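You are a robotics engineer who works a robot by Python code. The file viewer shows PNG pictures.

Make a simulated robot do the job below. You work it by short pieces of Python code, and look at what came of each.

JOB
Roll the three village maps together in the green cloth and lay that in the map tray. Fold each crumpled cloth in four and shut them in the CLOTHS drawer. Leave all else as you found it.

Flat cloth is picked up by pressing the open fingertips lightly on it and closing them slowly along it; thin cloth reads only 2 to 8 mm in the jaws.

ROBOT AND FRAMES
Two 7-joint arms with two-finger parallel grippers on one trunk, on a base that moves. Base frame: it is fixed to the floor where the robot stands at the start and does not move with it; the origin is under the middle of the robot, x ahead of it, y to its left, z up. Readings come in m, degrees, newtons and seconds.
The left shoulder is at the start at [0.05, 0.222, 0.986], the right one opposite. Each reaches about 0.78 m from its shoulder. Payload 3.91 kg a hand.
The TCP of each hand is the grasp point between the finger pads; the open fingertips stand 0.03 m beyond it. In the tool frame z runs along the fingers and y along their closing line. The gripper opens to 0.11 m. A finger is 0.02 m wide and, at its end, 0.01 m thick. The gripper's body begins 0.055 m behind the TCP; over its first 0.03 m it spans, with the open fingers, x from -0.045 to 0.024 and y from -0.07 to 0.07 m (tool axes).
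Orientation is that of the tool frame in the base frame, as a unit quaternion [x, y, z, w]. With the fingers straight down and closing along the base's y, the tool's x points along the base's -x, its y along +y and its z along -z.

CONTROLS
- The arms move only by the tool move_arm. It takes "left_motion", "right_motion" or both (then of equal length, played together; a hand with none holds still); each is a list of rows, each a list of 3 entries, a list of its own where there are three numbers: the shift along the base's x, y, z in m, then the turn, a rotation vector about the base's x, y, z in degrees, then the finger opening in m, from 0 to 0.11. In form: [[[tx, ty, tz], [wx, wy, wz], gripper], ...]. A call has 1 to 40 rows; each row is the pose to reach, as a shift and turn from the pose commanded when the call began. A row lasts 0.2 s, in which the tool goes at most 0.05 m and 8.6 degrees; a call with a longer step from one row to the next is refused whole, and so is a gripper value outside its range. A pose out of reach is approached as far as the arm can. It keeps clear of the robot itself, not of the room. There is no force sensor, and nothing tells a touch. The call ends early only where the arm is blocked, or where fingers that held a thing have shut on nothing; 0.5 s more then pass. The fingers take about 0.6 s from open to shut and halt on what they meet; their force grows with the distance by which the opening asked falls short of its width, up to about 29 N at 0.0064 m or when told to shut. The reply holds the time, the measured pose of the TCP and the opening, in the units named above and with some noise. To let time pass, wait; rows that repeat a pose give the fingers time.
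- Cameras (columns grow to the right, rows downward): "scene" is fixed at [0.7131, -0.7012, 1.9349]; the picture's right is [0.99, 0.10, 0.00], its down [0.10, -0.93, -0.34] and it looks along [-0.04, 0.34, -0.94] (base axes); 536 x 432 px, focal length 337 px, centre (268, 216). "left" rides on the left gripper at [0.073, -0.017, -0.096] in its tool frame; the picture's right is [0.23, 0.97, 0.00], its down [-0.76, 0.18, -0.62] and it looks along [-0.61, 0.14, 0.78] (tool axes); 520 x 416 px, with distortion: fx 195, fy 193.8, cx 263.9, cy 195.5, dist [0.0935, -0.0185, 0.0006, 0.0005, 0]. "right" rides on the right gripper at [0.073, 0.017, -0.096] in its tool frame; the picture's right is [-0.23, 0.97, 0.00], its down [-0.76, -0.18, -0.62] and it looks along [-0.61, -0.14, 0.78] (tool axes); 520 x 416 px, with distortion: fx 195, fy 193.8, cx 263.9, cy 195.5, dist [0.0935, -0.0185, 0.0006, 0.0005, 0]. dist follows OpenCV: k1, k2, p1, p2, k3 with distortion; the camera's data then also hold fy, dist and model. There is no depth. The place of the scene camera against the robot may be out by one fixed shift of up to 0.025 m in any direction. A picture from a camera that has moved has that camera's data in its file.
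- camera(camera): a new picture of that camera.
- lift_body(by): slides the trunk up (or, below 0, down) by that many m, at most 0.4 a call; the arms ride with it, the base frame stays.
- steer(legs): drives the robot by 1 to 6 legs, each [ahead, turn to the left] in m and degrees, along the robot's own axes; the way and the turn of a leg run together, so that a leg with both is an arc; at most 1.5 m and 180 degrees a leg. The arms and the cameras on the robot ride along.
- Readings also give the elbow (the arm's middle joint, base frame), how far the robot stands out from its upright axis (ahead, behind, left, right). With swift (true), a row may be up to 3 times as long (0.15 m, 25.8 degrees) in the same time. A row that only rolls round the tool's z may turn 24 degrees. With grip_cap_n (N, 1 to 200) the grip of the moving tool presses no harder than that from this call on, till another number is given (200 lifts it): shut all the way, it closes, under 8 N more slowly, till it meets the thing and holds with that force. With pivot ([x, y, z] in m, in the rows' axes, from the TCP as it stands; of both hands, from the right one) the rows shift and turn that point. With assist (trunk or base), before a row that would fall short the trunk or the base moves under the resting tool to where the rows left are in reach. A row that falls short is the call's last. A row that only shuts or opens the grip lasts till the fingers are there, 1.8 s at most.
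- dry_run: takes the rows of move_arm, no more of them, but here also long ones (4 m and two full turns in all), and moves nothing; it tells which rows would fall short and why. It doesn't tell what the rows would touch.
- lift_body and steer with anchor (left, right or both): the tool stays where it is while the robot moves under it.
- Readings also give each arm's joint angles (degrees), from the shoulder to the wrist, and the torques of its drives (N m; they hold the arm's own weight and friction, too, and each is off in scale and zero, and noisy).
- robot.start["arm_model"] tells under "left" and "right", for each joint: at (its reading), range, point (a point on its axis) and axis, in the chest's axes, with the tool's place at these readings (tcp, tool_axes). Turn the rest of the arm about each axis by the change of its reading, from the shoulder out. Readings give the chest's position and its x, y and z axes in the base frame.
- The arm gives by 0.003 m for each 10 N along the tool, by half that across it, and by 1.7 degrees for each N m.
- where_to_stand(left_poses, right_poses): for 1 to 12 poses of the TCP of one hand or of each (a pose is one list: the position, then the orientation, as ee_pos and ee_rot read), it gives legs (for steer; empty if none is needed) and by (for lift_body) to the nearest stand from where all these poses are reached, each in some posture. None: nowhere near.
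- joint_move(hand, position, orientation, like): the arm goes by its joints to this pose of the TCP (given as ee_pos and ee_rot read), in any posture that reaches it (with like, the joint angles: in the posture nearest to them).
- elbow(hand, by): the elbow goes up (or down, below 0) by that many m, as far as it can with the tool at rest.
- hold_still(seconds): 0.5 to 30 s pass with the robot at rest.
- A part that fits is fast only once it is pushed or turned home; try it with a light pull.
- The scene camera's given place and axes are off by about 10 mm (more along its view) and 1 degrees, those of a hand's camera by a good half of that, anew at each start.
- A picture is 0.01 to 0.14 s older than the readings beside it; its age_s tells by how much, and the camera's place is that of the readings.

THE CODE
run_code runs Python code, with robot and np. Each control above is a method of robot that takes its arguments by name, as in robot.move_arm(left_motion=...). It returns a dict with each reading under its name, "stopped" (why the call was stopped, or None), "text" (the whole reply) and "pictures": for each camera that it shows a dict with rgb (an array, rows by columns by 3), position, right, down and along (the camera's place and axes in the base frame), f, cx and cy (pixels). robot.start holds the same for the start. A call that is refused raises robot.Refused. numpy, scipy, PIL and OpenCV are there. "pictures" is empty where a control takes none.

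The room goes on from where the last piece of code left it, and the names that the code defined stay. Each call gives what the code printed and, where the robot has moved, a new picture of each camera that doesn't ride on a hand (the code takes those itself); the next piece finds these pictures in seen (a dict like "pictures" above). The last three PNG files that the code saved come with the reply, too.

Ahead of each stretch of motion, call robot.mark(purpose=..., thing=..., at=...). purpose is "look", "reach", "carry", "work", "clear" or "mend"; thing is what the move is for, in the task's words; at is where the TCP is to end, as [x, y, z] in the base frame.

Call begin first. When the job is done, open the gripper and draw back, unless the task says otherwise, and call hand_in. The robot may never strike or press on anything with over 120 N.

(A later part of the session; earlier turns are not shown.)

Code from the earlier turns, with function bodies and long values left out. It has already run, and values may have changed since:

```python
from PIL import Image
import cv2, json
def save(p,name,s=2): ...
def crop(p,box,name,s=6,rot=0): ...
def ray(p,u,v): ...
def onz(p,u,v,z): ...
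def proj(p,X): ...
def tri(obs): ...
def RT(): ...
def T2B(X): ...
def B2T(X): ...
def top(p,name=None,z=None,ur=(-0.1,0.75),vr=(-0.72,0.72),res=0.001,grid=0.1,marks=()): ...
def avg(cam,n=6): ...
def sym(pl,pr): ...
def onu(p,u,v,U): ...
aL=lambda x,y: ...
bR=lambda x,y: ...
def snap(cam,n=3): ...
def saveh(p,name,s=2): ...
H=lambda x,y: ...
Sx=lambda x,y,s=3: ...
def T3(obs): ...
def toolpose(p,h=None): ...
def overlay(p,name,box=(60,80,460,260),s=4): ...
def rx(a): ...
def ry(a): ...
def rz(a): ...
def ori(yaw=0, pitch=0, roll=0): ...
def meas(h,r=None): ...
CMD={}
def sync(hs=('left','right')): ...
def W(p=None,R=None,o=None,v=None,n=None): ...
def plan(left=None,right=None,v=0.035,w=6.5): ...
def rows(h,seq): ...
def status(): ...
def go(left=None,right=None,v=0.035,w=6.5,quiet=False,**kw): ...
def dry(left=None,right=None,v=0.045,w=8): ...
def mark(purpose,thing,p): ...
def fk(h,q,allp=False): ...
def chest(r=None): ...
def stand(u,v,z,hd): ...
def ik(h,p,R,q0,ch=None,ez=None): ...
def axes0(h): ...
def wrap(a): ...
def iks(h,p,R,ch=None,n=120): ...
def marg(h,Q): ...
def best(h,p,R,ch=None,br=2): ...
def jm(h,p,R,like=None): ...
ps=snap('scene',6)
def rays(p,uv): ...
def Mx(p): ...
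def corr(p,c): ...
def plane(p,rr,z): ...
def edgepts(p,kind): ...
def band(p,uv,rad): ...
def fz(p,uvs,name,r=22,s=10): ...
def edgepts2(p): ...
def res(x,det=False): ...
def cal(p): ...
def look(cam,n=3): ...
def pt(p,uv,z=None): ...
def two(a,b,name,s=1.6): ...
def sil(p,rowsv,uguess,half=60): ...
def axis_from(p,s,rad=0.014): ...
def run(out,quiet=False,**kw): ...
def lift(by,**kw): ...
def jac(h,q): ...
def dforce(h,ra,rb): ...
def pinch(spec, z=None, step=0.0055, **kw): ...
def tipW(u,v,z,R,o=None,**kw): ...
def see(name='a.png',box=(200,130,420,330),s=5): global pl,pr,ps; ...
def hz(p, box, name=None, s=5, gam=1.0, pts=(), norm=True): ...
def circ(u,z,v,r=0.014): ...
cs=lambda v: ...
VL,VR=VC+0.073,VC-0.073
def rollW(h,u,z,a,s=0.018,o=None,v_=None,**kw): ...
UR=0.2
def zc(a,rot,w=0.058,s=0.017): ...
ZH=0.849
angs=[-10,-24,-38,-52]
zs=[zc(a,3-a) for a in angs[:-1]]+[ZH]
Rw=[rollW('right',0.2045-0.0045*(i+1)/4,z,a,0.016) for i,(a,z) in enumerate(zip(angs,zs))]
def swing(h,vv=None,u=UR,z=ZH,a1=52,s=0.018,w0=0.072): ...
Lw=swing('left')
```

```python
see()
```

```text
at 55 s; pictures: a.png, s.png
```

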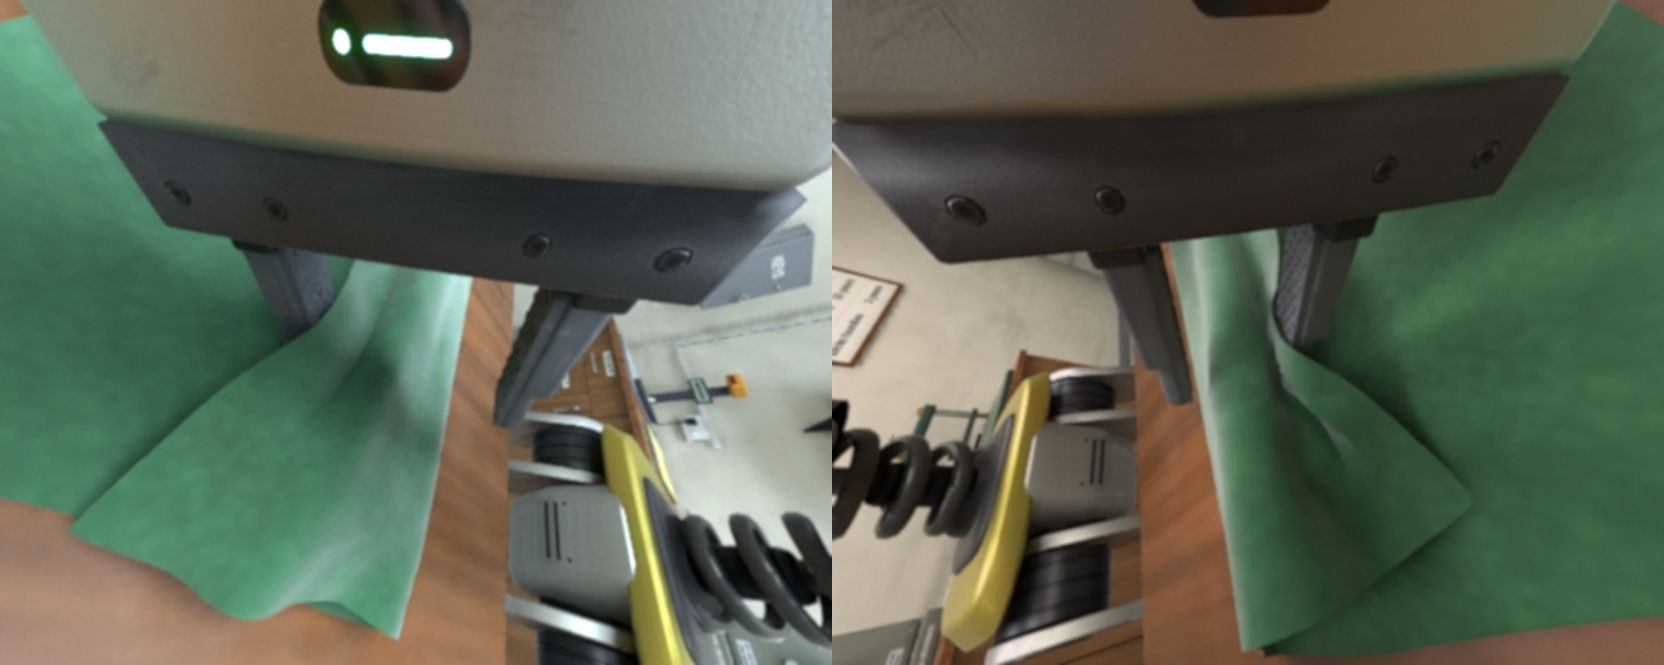

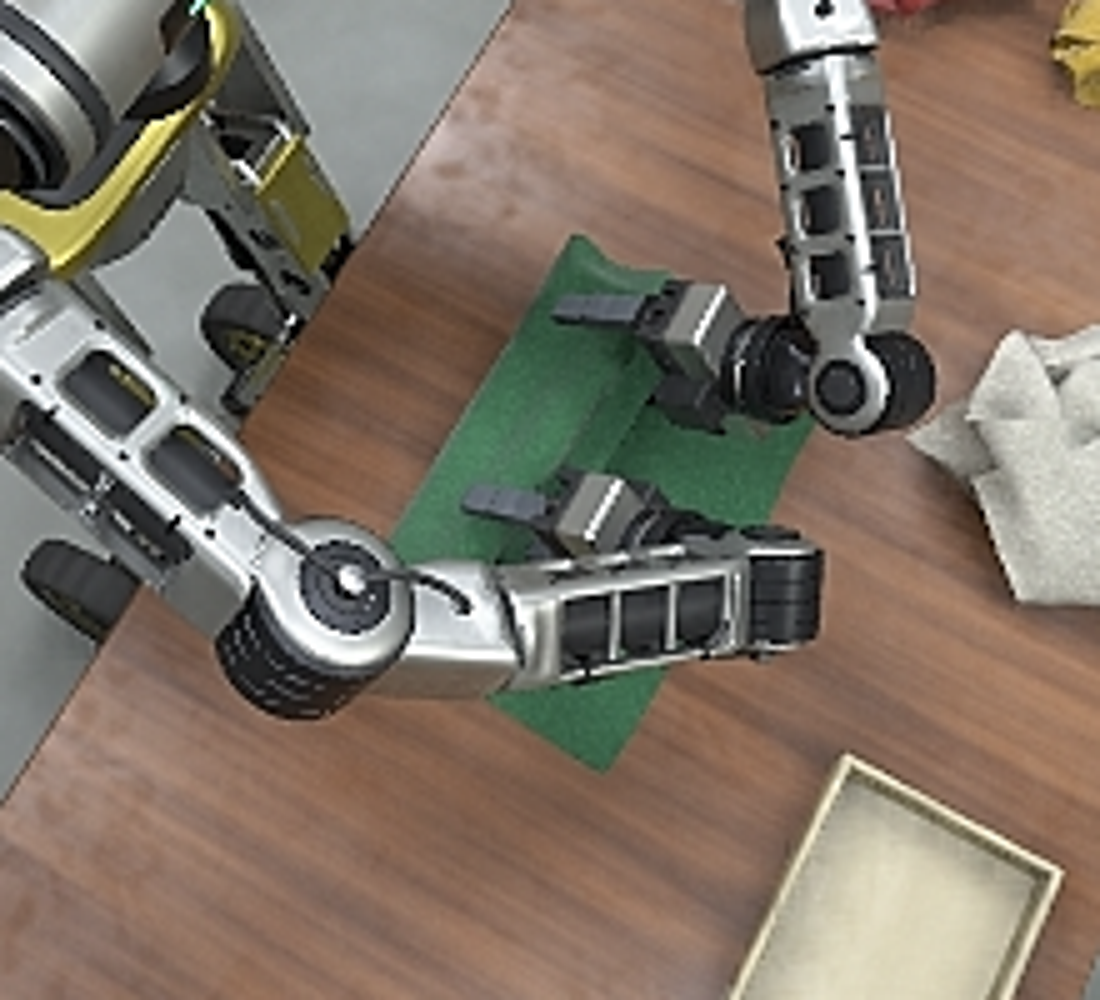

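```python
CMD['left'][2]=0.072; CMD['right'][2]=0.04
Lw=[rollW('left',0.2,0.849,-50,-0.022,0.072),W([0.28,VL+0.03,0.89],ori(-90.7,-25)),W([0.30,VL+0.07,0.92],ori(-90.7,0),0.05)]
Rw=[rollW('right',0.2,0.845,-50,-0.022,0.056),W([0.28,VR-0.03,0.89],ori(89.3,-25)),W([0.30,VR-0.07,0.92],ori(89.3,0),0.05)]
mark('mend','green cloth with the maps: draw the fingers out',Rw[-1]['p'])
r=dry(left=Lw,right=Rw)
if 'every row' in r['text']: go(left=Lw,right=Rw,v=0.025)
see()
top(ps,'top.png',ur=(0,0.45),vr=(-0.35,0.15),res=0.0005,grid=0.05);
```

```text
9 rows; every row is in reach
left [0.3006 0.0463 0.92  ] err mm [0.6 0.3 0. ] deg 0.3 open 0.0504 q [95.2, 30.5, -105.6, 93.5, 94.0, -76.8, -27.1] el [0.16 0.29 1.17]
right [ 0.3    -0.2398  0.9202] err mm [-0.   0.2  0.2] deg 0.1 open 0.0499 q [99.4, 36.5, -111.6, 94.2, 96.5, -73.6, -35.6] el [ 0.12 -0.45  1.19]
t 57.5 stopped None chest [-0.1673 -0.0583  1.1555]
at 57 s; pictures: scene, a.png, s.png, top.png
```

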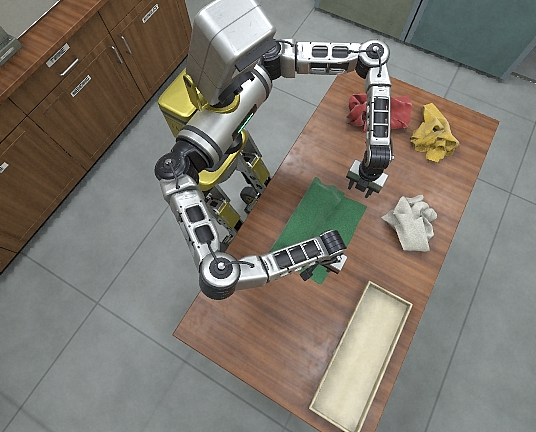

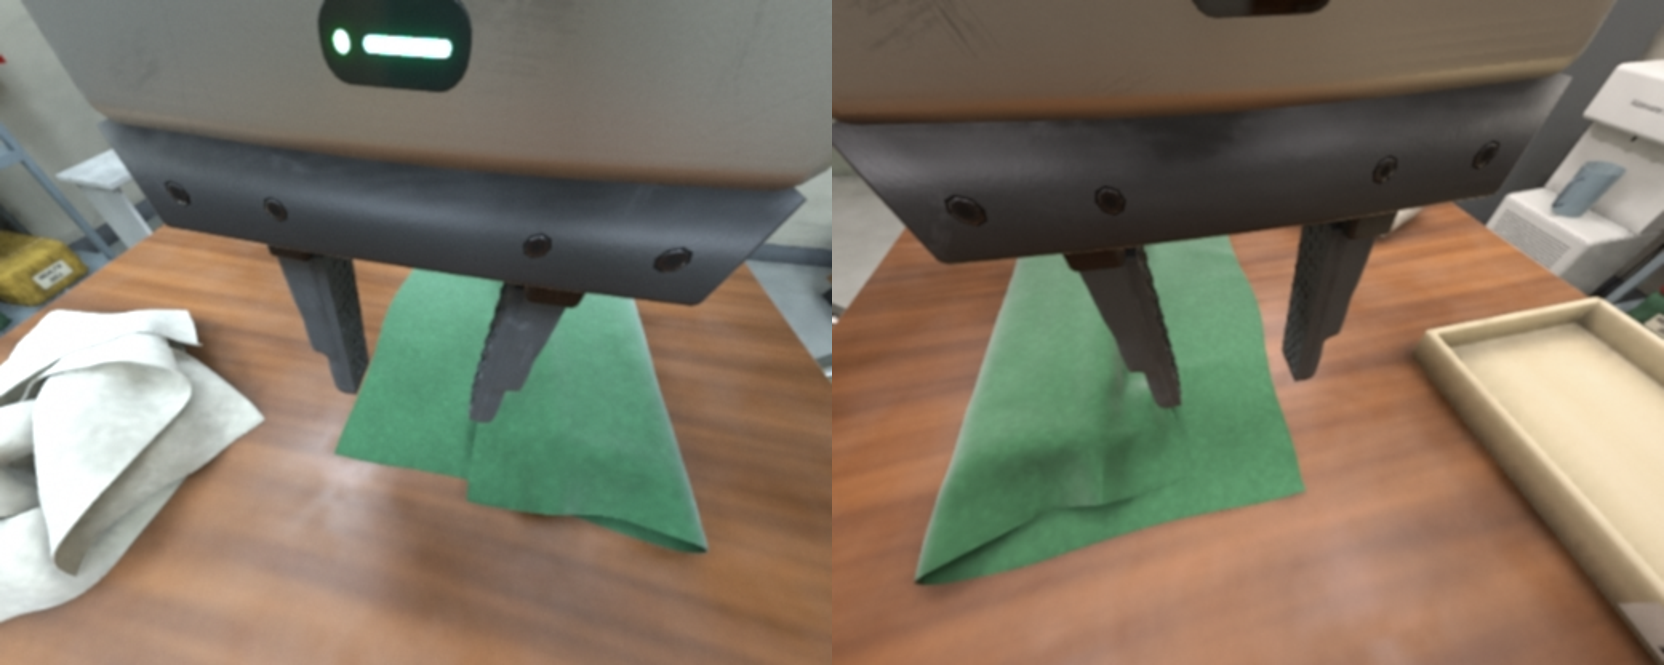

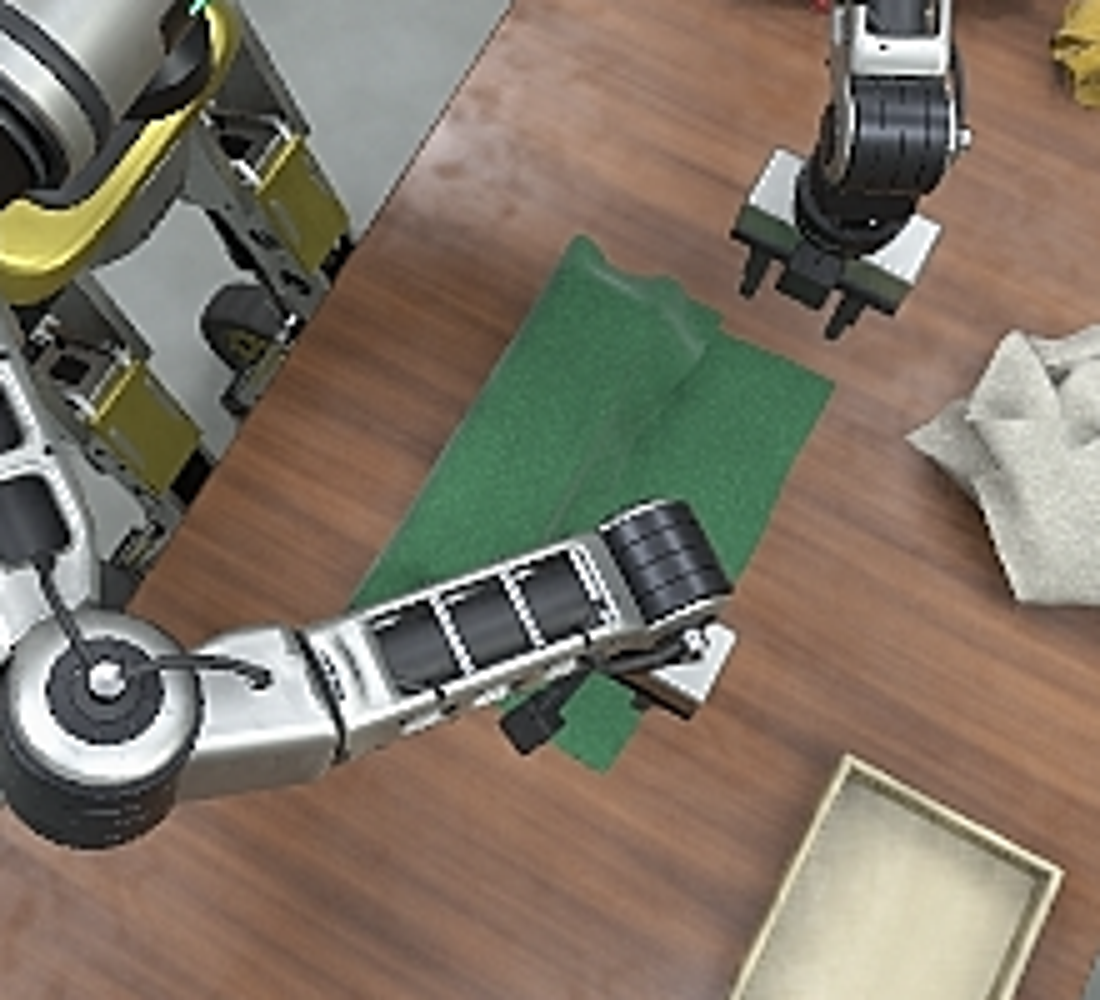

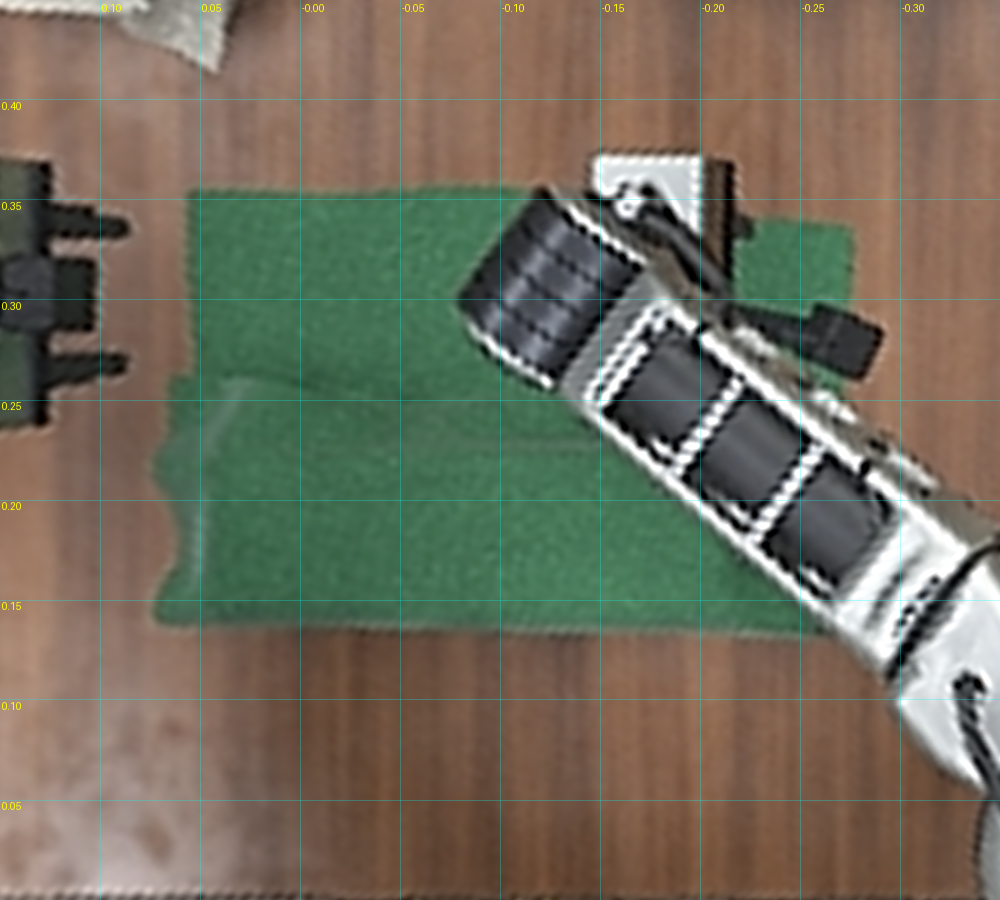

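```python
def enh(name):
    I=np.array(Image.open(name)).astype(np.float32); g=cv2.GaussianBlur(I,(0,0),25); Image.fromarray(np.clip(g+(I-g)*2.5,0,255).astype(np.uint8)).save(name)
pl=look('left',8);pr=look('right',8)
top(pl,'a.png',z=0.801,ur=(0.1,0.4),vr=(-0.15,0.12),res=0.0003,grid=0.02); enh('a.png')
top(pr,'b.png',z=0.801,ur=(0.1,0.4),vr=(-0.32,-0.05),res=0.0003,grid=0.02); enh('b.png')
```

```text
at 57 s; pictures: a.png, b.png
```

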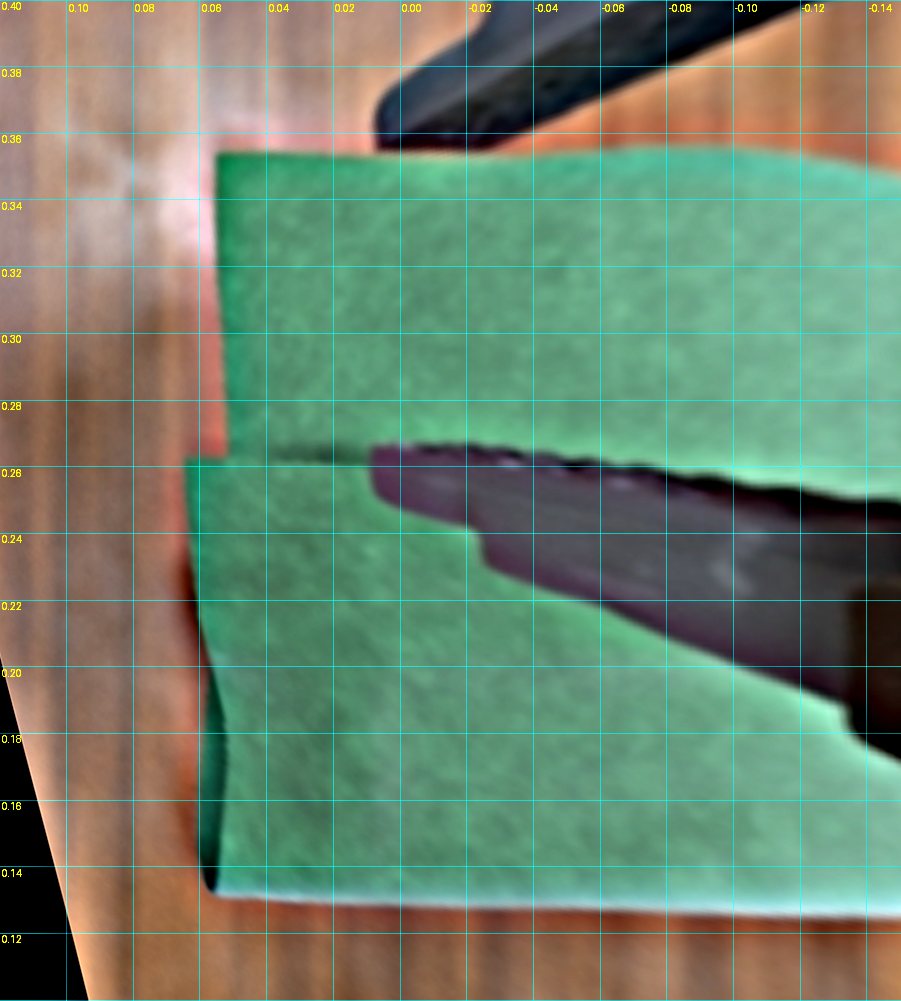

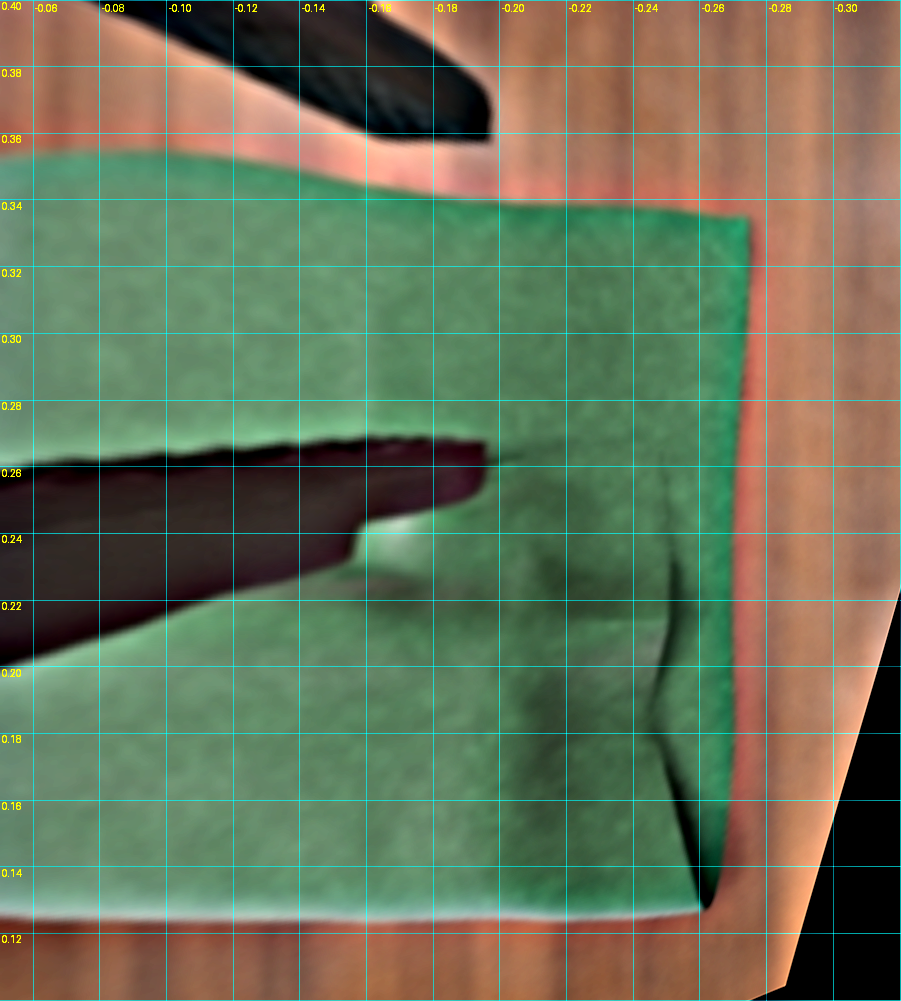

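```python
Lw=[W([0.255,0.027,0.862],ori(0),0.036),W([0.252,0.027,0.838]),W([0.252,0.027,0.8308],v=0.005)]
Rw=[W([0.257,-0.216,0.862],ori(0),0.036),W([0.254,-0.216,0.838]),W([0.254,-0.216,0.8308],v=0.005)]
mark('mend','rim of the green cloth: open the flap to restack the maps',Rw[-1]['p'])
r=dry(left=Lw,right=Rw)
if 'every row' in r['text']: go(left=Lw,right=Rw,w=7.5,grip_cap_n=200)
see('b.png',None)
```

```text
19 rows; every row is in reach
left [0.252  0.0267 0.8319] err mm [-0.  -0.3  1.1] deg 0.3 open 0.0360 q [88.2, 27.5, -113.3, 99.2, 84.1, -66.5, 74.7] el [0.16 0.28 1.14]
right [ 0.2538 -0.2155  0.8315] err mm [-0.2  0.5  0.7] deg 0.4 open 0.0348 q [92.9, 33.0, -119.8, 100.1, 87.2, -62.0, 65.3] el [ 0.13 -0.44  1.16]
t 61.8 stopped None chest [-0.1678 -0.0584  1.1553]
at 62 s; pictures: scene, b.png
```

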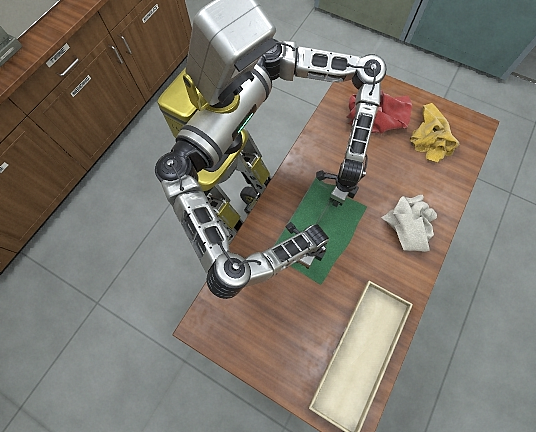

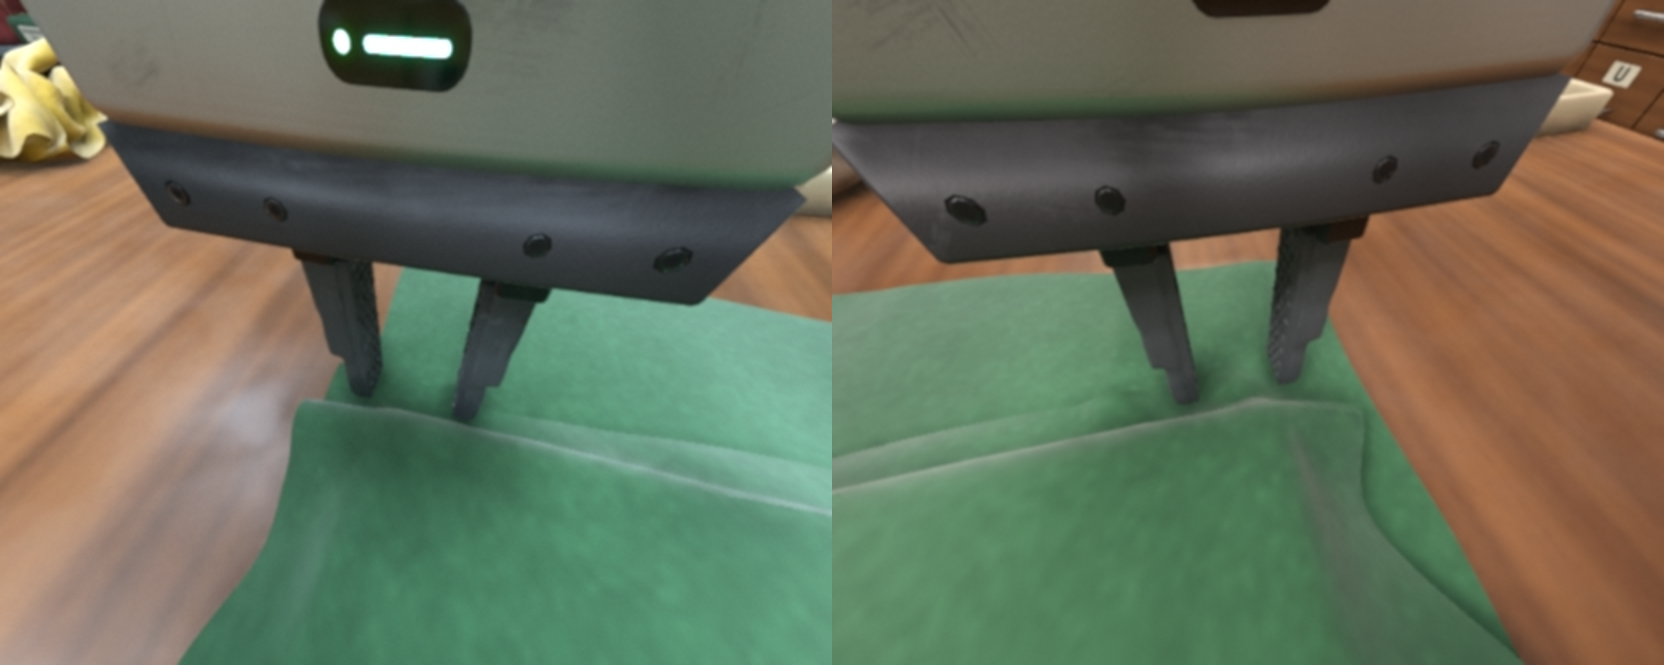

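```python
pl=look('left',8);pr=look('right',8)
Image.fromarray(np.hstack([hz(pl,(170,190,380,310),s=4),hz(pr,(140,190,350,310),s=4)])).save('a.png'); enh('a.png')
```

```text
at 62 s; pictures: a.png
```

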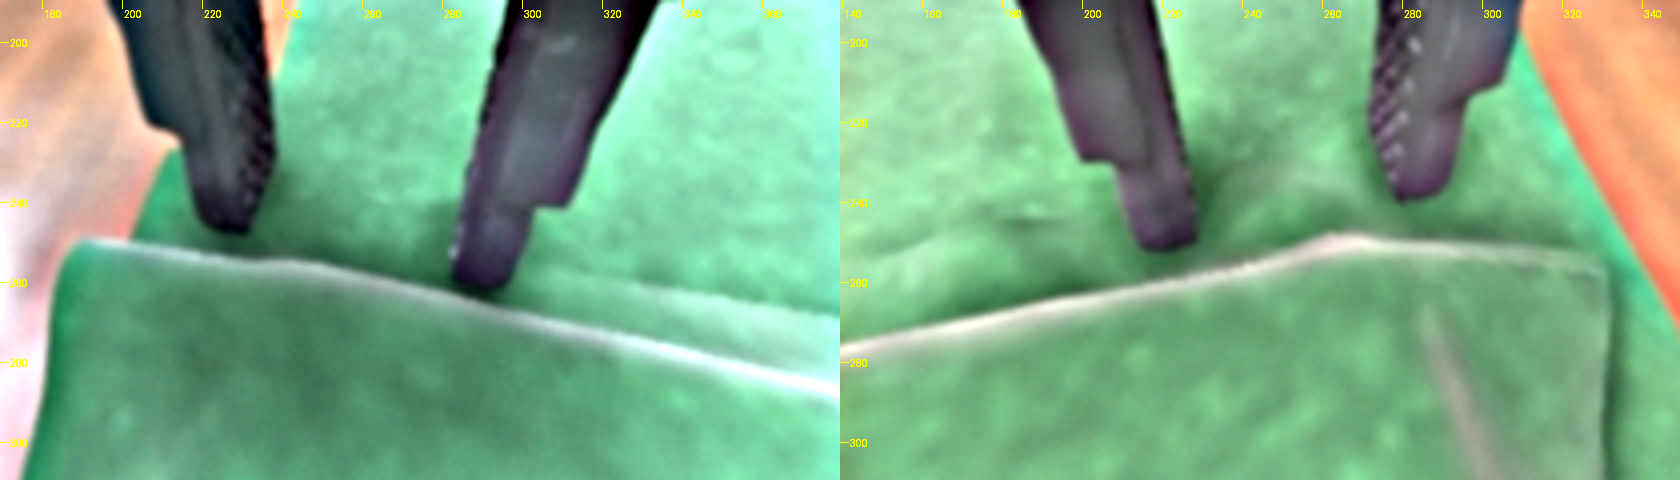

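```python
pinch({'left':-1,'right':1},z=0.8305,step=0.005)
yl,yr=CMD['left'][0][1],CMD['right'][0][1]
go(left=[tipW(0.25,yl,0.825,ori(0,0)),tipW(0.237,yl,0.865,ori(0,-4))],right=[tipW(0.252,yr,0.825,ori(0,0)),tipW(0.237,yr,0.865,ori(0,-4))],v=0.02)
see()
```

```text
left [0.2523 0.0118 0.8318] err mm [0.3 0.8 1.3] deg 0.4 open 0.0029 q [87.8, 24.9, -112.5, 97.5, 84.8, -67.3, 75.4] el [0.17 0.26 1.14]
right [ 0.254  -0.2007  0.8316] err mm [-0.  -0.7  1.1] deg 0.3 open 0.0024 q [93.5, 30.4, -120.3, 99.6, 88.1, -61.4, 67.4] el [ 0.14 -0.43  1.16]
t 63.3 stopped None chest [-0.1679 -0.0583  1.1538]
left [0.2388 0.0108 0.8954] err mm [-0.3 -0.2  0.5] deg 0.3 open 0.0029 q [94.1, 27.1, -108.4, 102.2, 94.0, -74.1, 74.6] el [0.17 0.27 1.17]
right [ 0.239  -0.2     0.8954] err mm [-0.1 -0.   0.5] deg 0.2 open 0.0022 q [99.7, 33.6, -115.8, 104.4, 97.0, -69.7, 65.4] el [ 0.13 -0.44  1.19]
t 64.5 stopped None chest [-0.1674 -0.0584  1.1552]
at 65 s; pictures: scene, a.png, s.png
```

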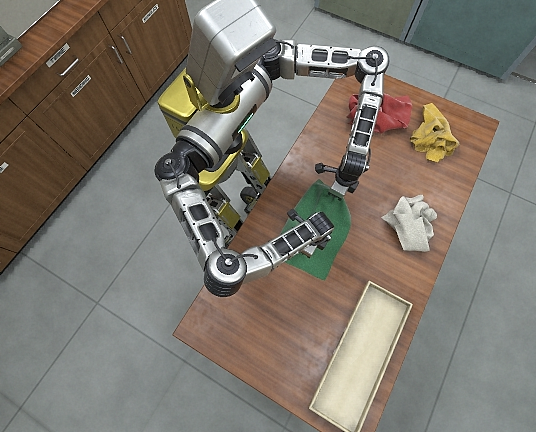

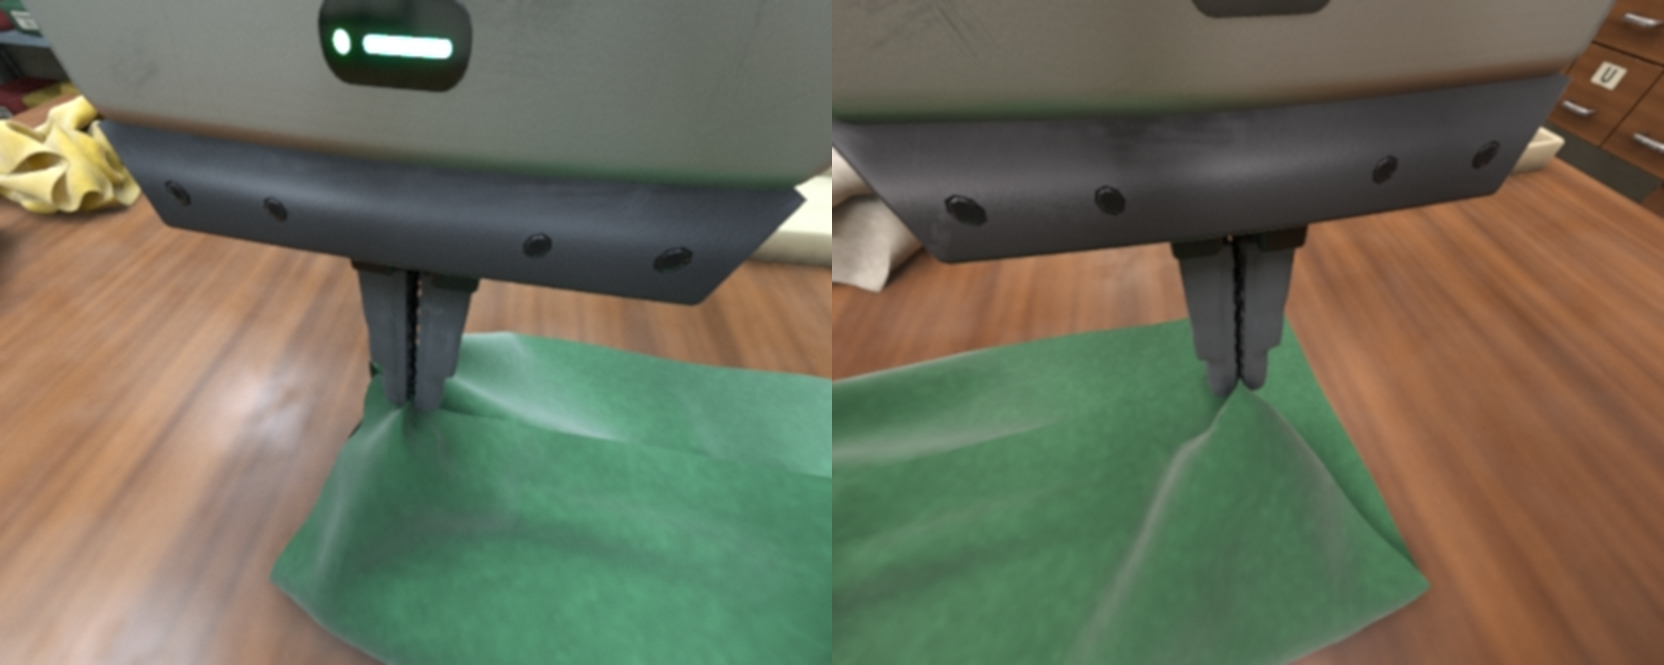

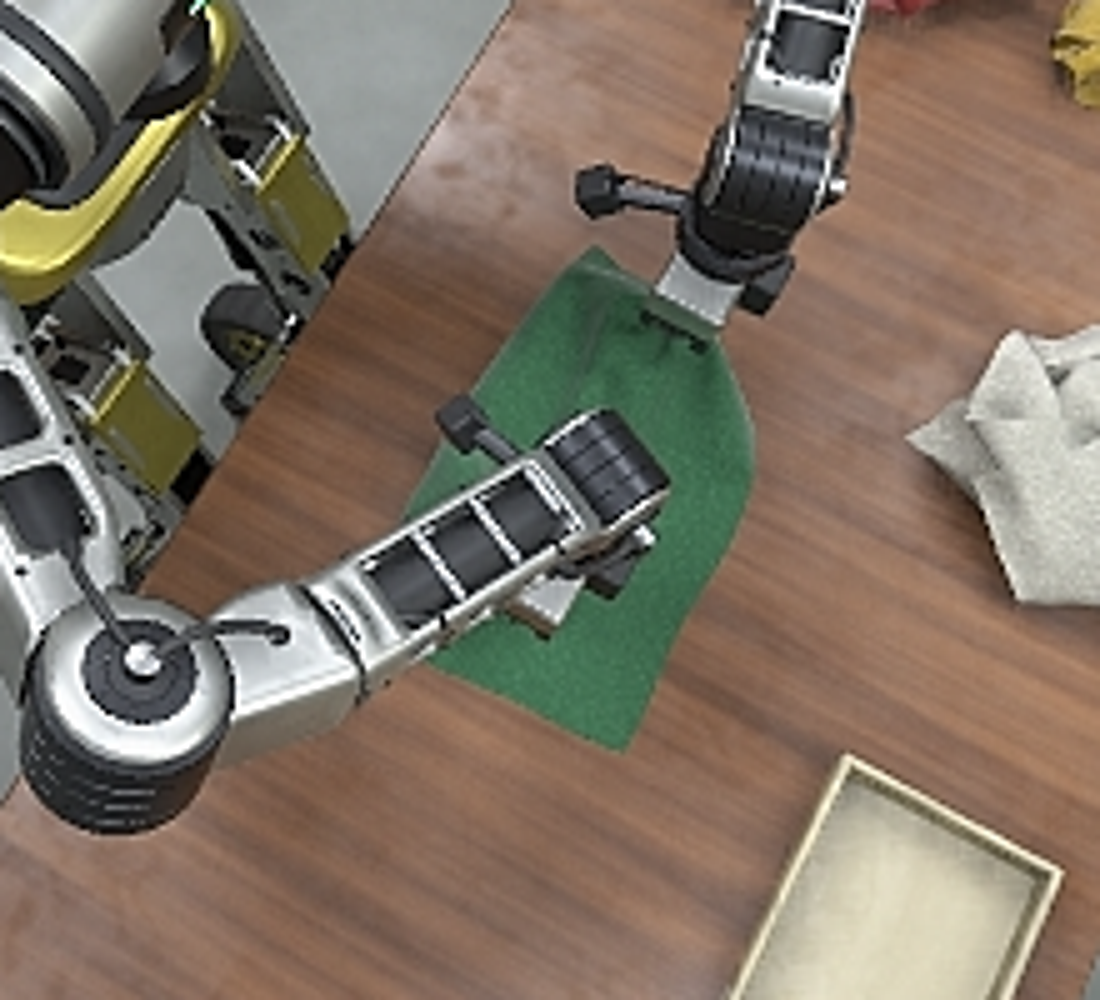

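```python
Lw=[tipW(0.258,0.008,0.85,ori(0,0)),tipW(0.258,0.009,0.825,ori(0,0)),tipW(0.249,0.011,0.8015,ori(0,0),v=0.012),tipW(0.249,0.029,0.8012,ori(0,0),0.04,n=4),tipW(0.245,0.03,0.83,ori(0,0),0.04),tipW(0.235,0.03,0.88,ori(0,0),0.036)]
mark('mend','left pinch: let the lower layer go',Lw[-1]['p'])
go(left=Lw,v=0.025)
see()
```

```text
Traceback (most recent call last):
  File "code45", line 2, in <module>
    Lw=[tipW(0.258,0.008,0.85,ori(0,0)),tipW(0.258,0.009,0.825,ori(0,0)),tipW(0.249,0.011,0.8015,ori(0,0),v=0.012),tipW(0.249,0.029,0.8012,ori(0,0),0.04,n=4),tipW(0.245,0.03,0.83,ori(0,0),0.04),tipW(0.235,0.03,0.88,ori(0,0),0.036)]
                                                                         ~~~~^^^^^^^^^^^^^^^^^^^^^^^^^^^^^^^^^^^^^
TypeError: tipW() got multiple values for argument 'v'
at 65 s; pictures: none, as the robot has not moved
```

```python
def tipW(u_,v_,z_,R,o=None,**kw): return W(np.array([u_,v_,z_])-0.03*R[:,2],R,o,**kw)
Lw=[tipW(0.258,0.008,0.85,ori(0,0)),tipW(0.258,0.009,0.825,ori(0,0)),tipW(0.249,0.011,0.8015,ori(0,0),v=0.012),tipW(0.249,0.029,0.8012,ori(0,0),0.04,n=4),tipW(0.245,0.03,0.83,ori(0,0),0.04),tipW(0.235,0.03,0.88,ori(0,0),0.036)]
mark('mend','left pinch: let the lower layer go',Lw[-1]['p'])
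go(left=Lw,v=0.025)
see()
```

```text
left [0.2344 0.0301 0.9105] err mm [-0.6  0.1  0.5] deg 0.3 open 0.0379 q [97.0, 31.9, -109.0, 108.6, 91.2, -73.5, 77.1] el [0.15 0.3  1.18]
right [ 0.239  -0.2001  0.895 ] err mm [-0.1 -0.1  0.1] deg 0.2 open 0.0022 q [100.3, 33.3, -116.7, 104.3, 97.5, -69.1, 65.3] el [ 0.13 -0.44  1.19]
t 67.5 stopped None chest [-0.1675 -0.0584  1.1553]
at 68 s; pictures: scene, a.png, s.png
```

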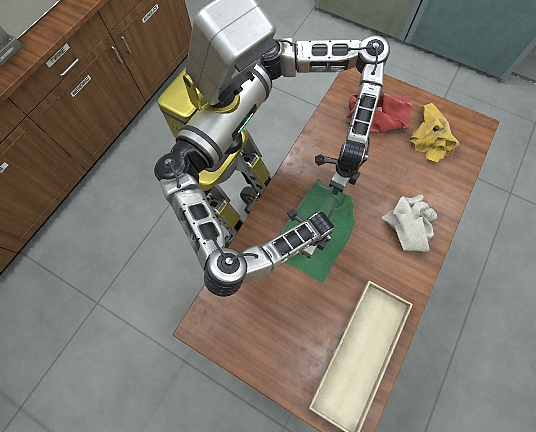

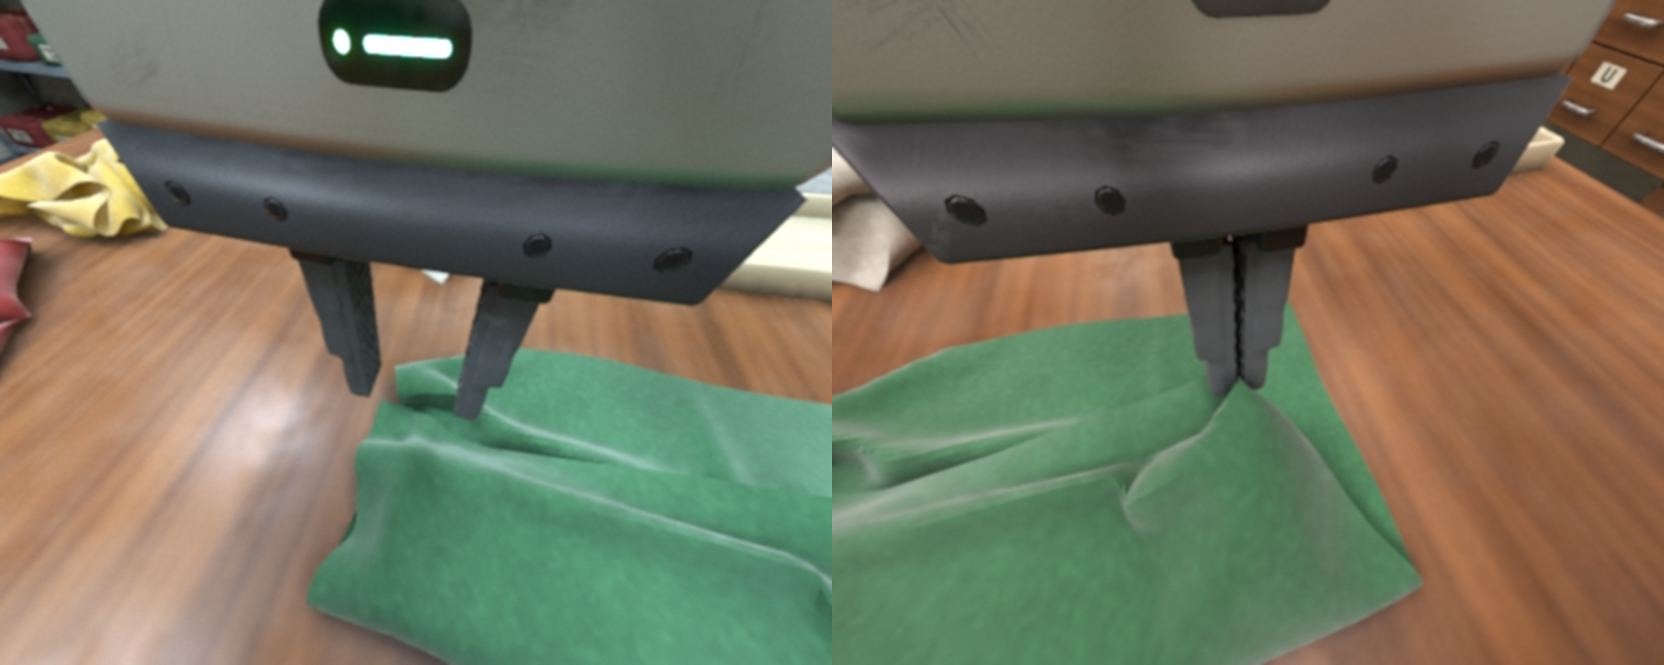

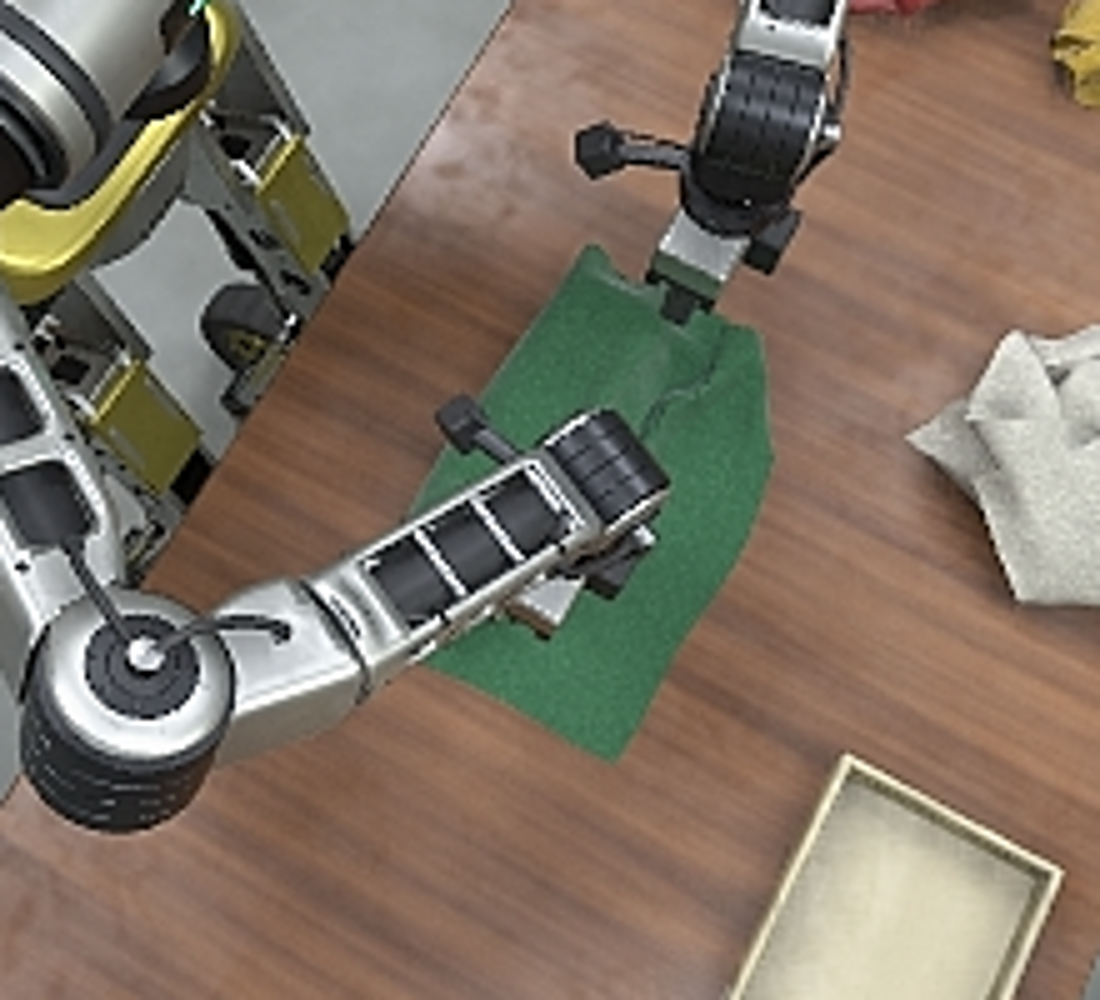

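```python
Rw=[tipW(0.205,-0.205,0.91,ori(0,-8)),tipW(0.15,-0.215,0.927,ori(0,-14)),tipW(0.10,-0.22,0.915,ori(0,-20))]
mark('mend','open the flap of the green cloth',Rw[-1]['p'])
r=dry(right=Rw)
if 'every row' in r['text']: go(right=Rw,v=0.025)
see()
```

```text
4 rows; every row is in reach
left [0.2348 0.03   0.91  ] err mm [-0.2  0.   0. ] deg 0.4 open 0.0379 q [97.0, 31.9, -109.0, 108.4, 91.2, -73.5, 77.0] el [0.15 0.3  1.18]
right [ 0.1093 -0.2204  0.9431] err mm [-1.  -0.4 -0.1] deg 0.2 open 0.0024 q [105.6, 44.3, -114.7, 125.0, 111.2, -78.0, 71.5] el [ 0.09 -0.48  1.21]
t 69.3 stopped None chest [-0.1674 -0.0584  1.1551]
at 69 s; pictures: scene, a.png, s.png
```

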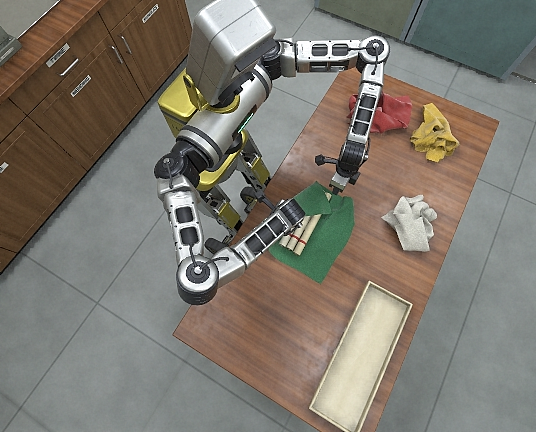

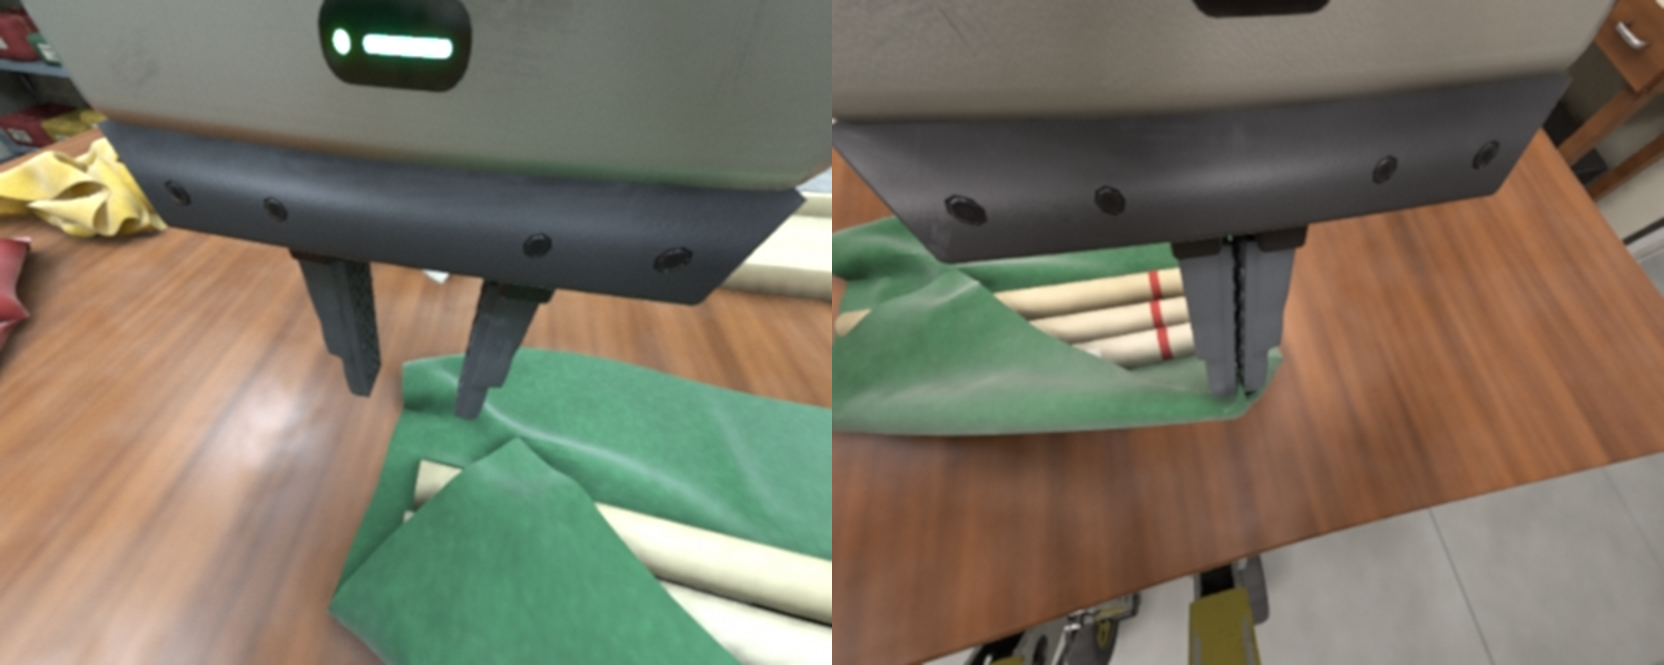

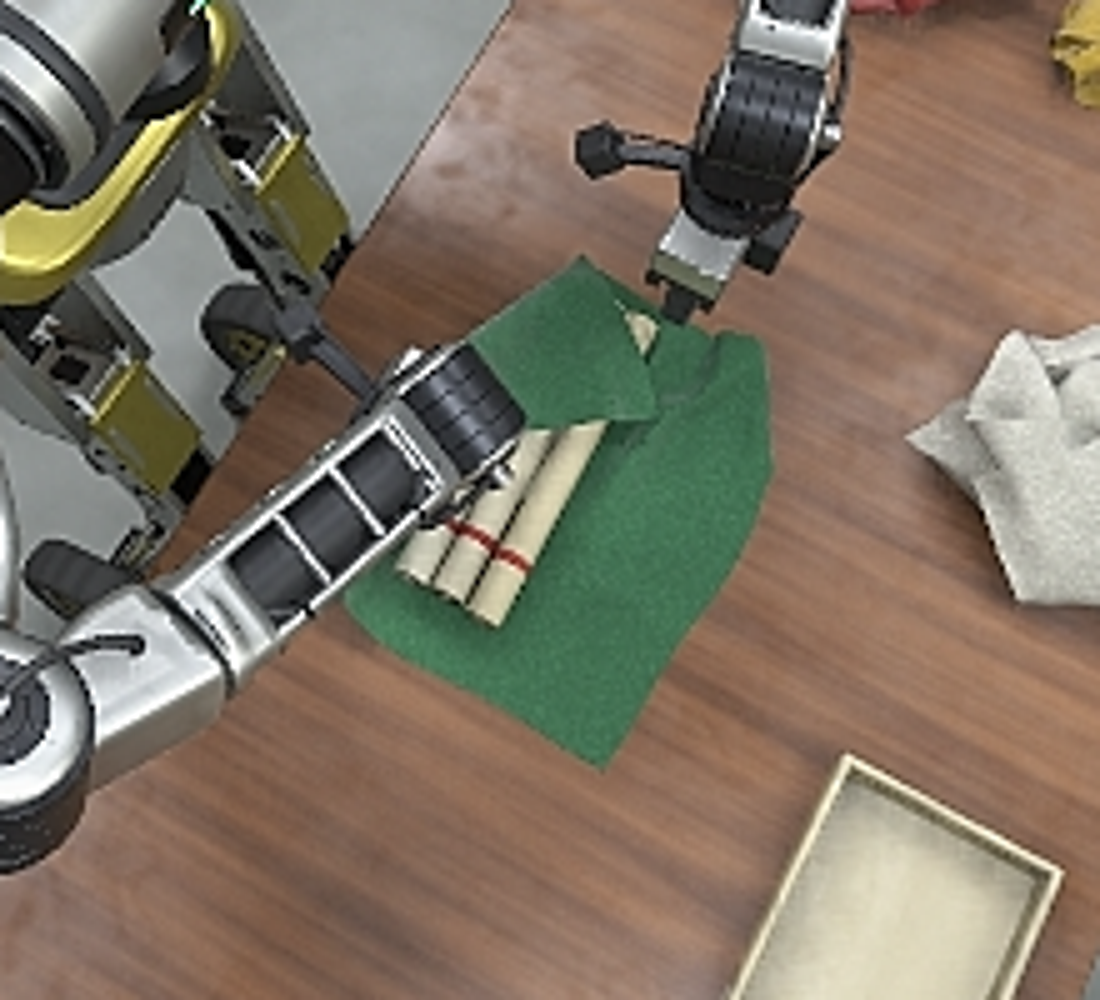

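```python
def HL(x,y,s=1.6): return (519.5-(x+0.5)/s,415.5-(y+0.5)/s)
def HR(x,y,s=1.6): return HL(x-int(520*s),y,s)
def SC(x,y,box=(200,130),s=5): return ((x+.5)/s-.5+box[0],(y+.5)/s-.5+box[1])
print(T3([(pl,*HL(517,437)),(ps,*SC(655,418))]),T3([(pl,*HL(517,437)),(pr,*HR(978,281))]))
top(pl,'a.png',z=0.829,ur=(0.1,0.36),vr=(-0.15,0.10),res=0.0003,grid=0.02)
top(ps,'b.png',z=0.815,ur=(0.05,0.4),vr=(-0.32,0.10),res=0.0004,grid=0.02);
```

```text
(array([ 0.2563, -0.0358,  0.8086]), [0.0023, 0.0023]) (array([ 0.2635, -0.0382,  0.7886]), [0.0045, 0.0045])
at 69 s; pictures: a.png, b.png
```

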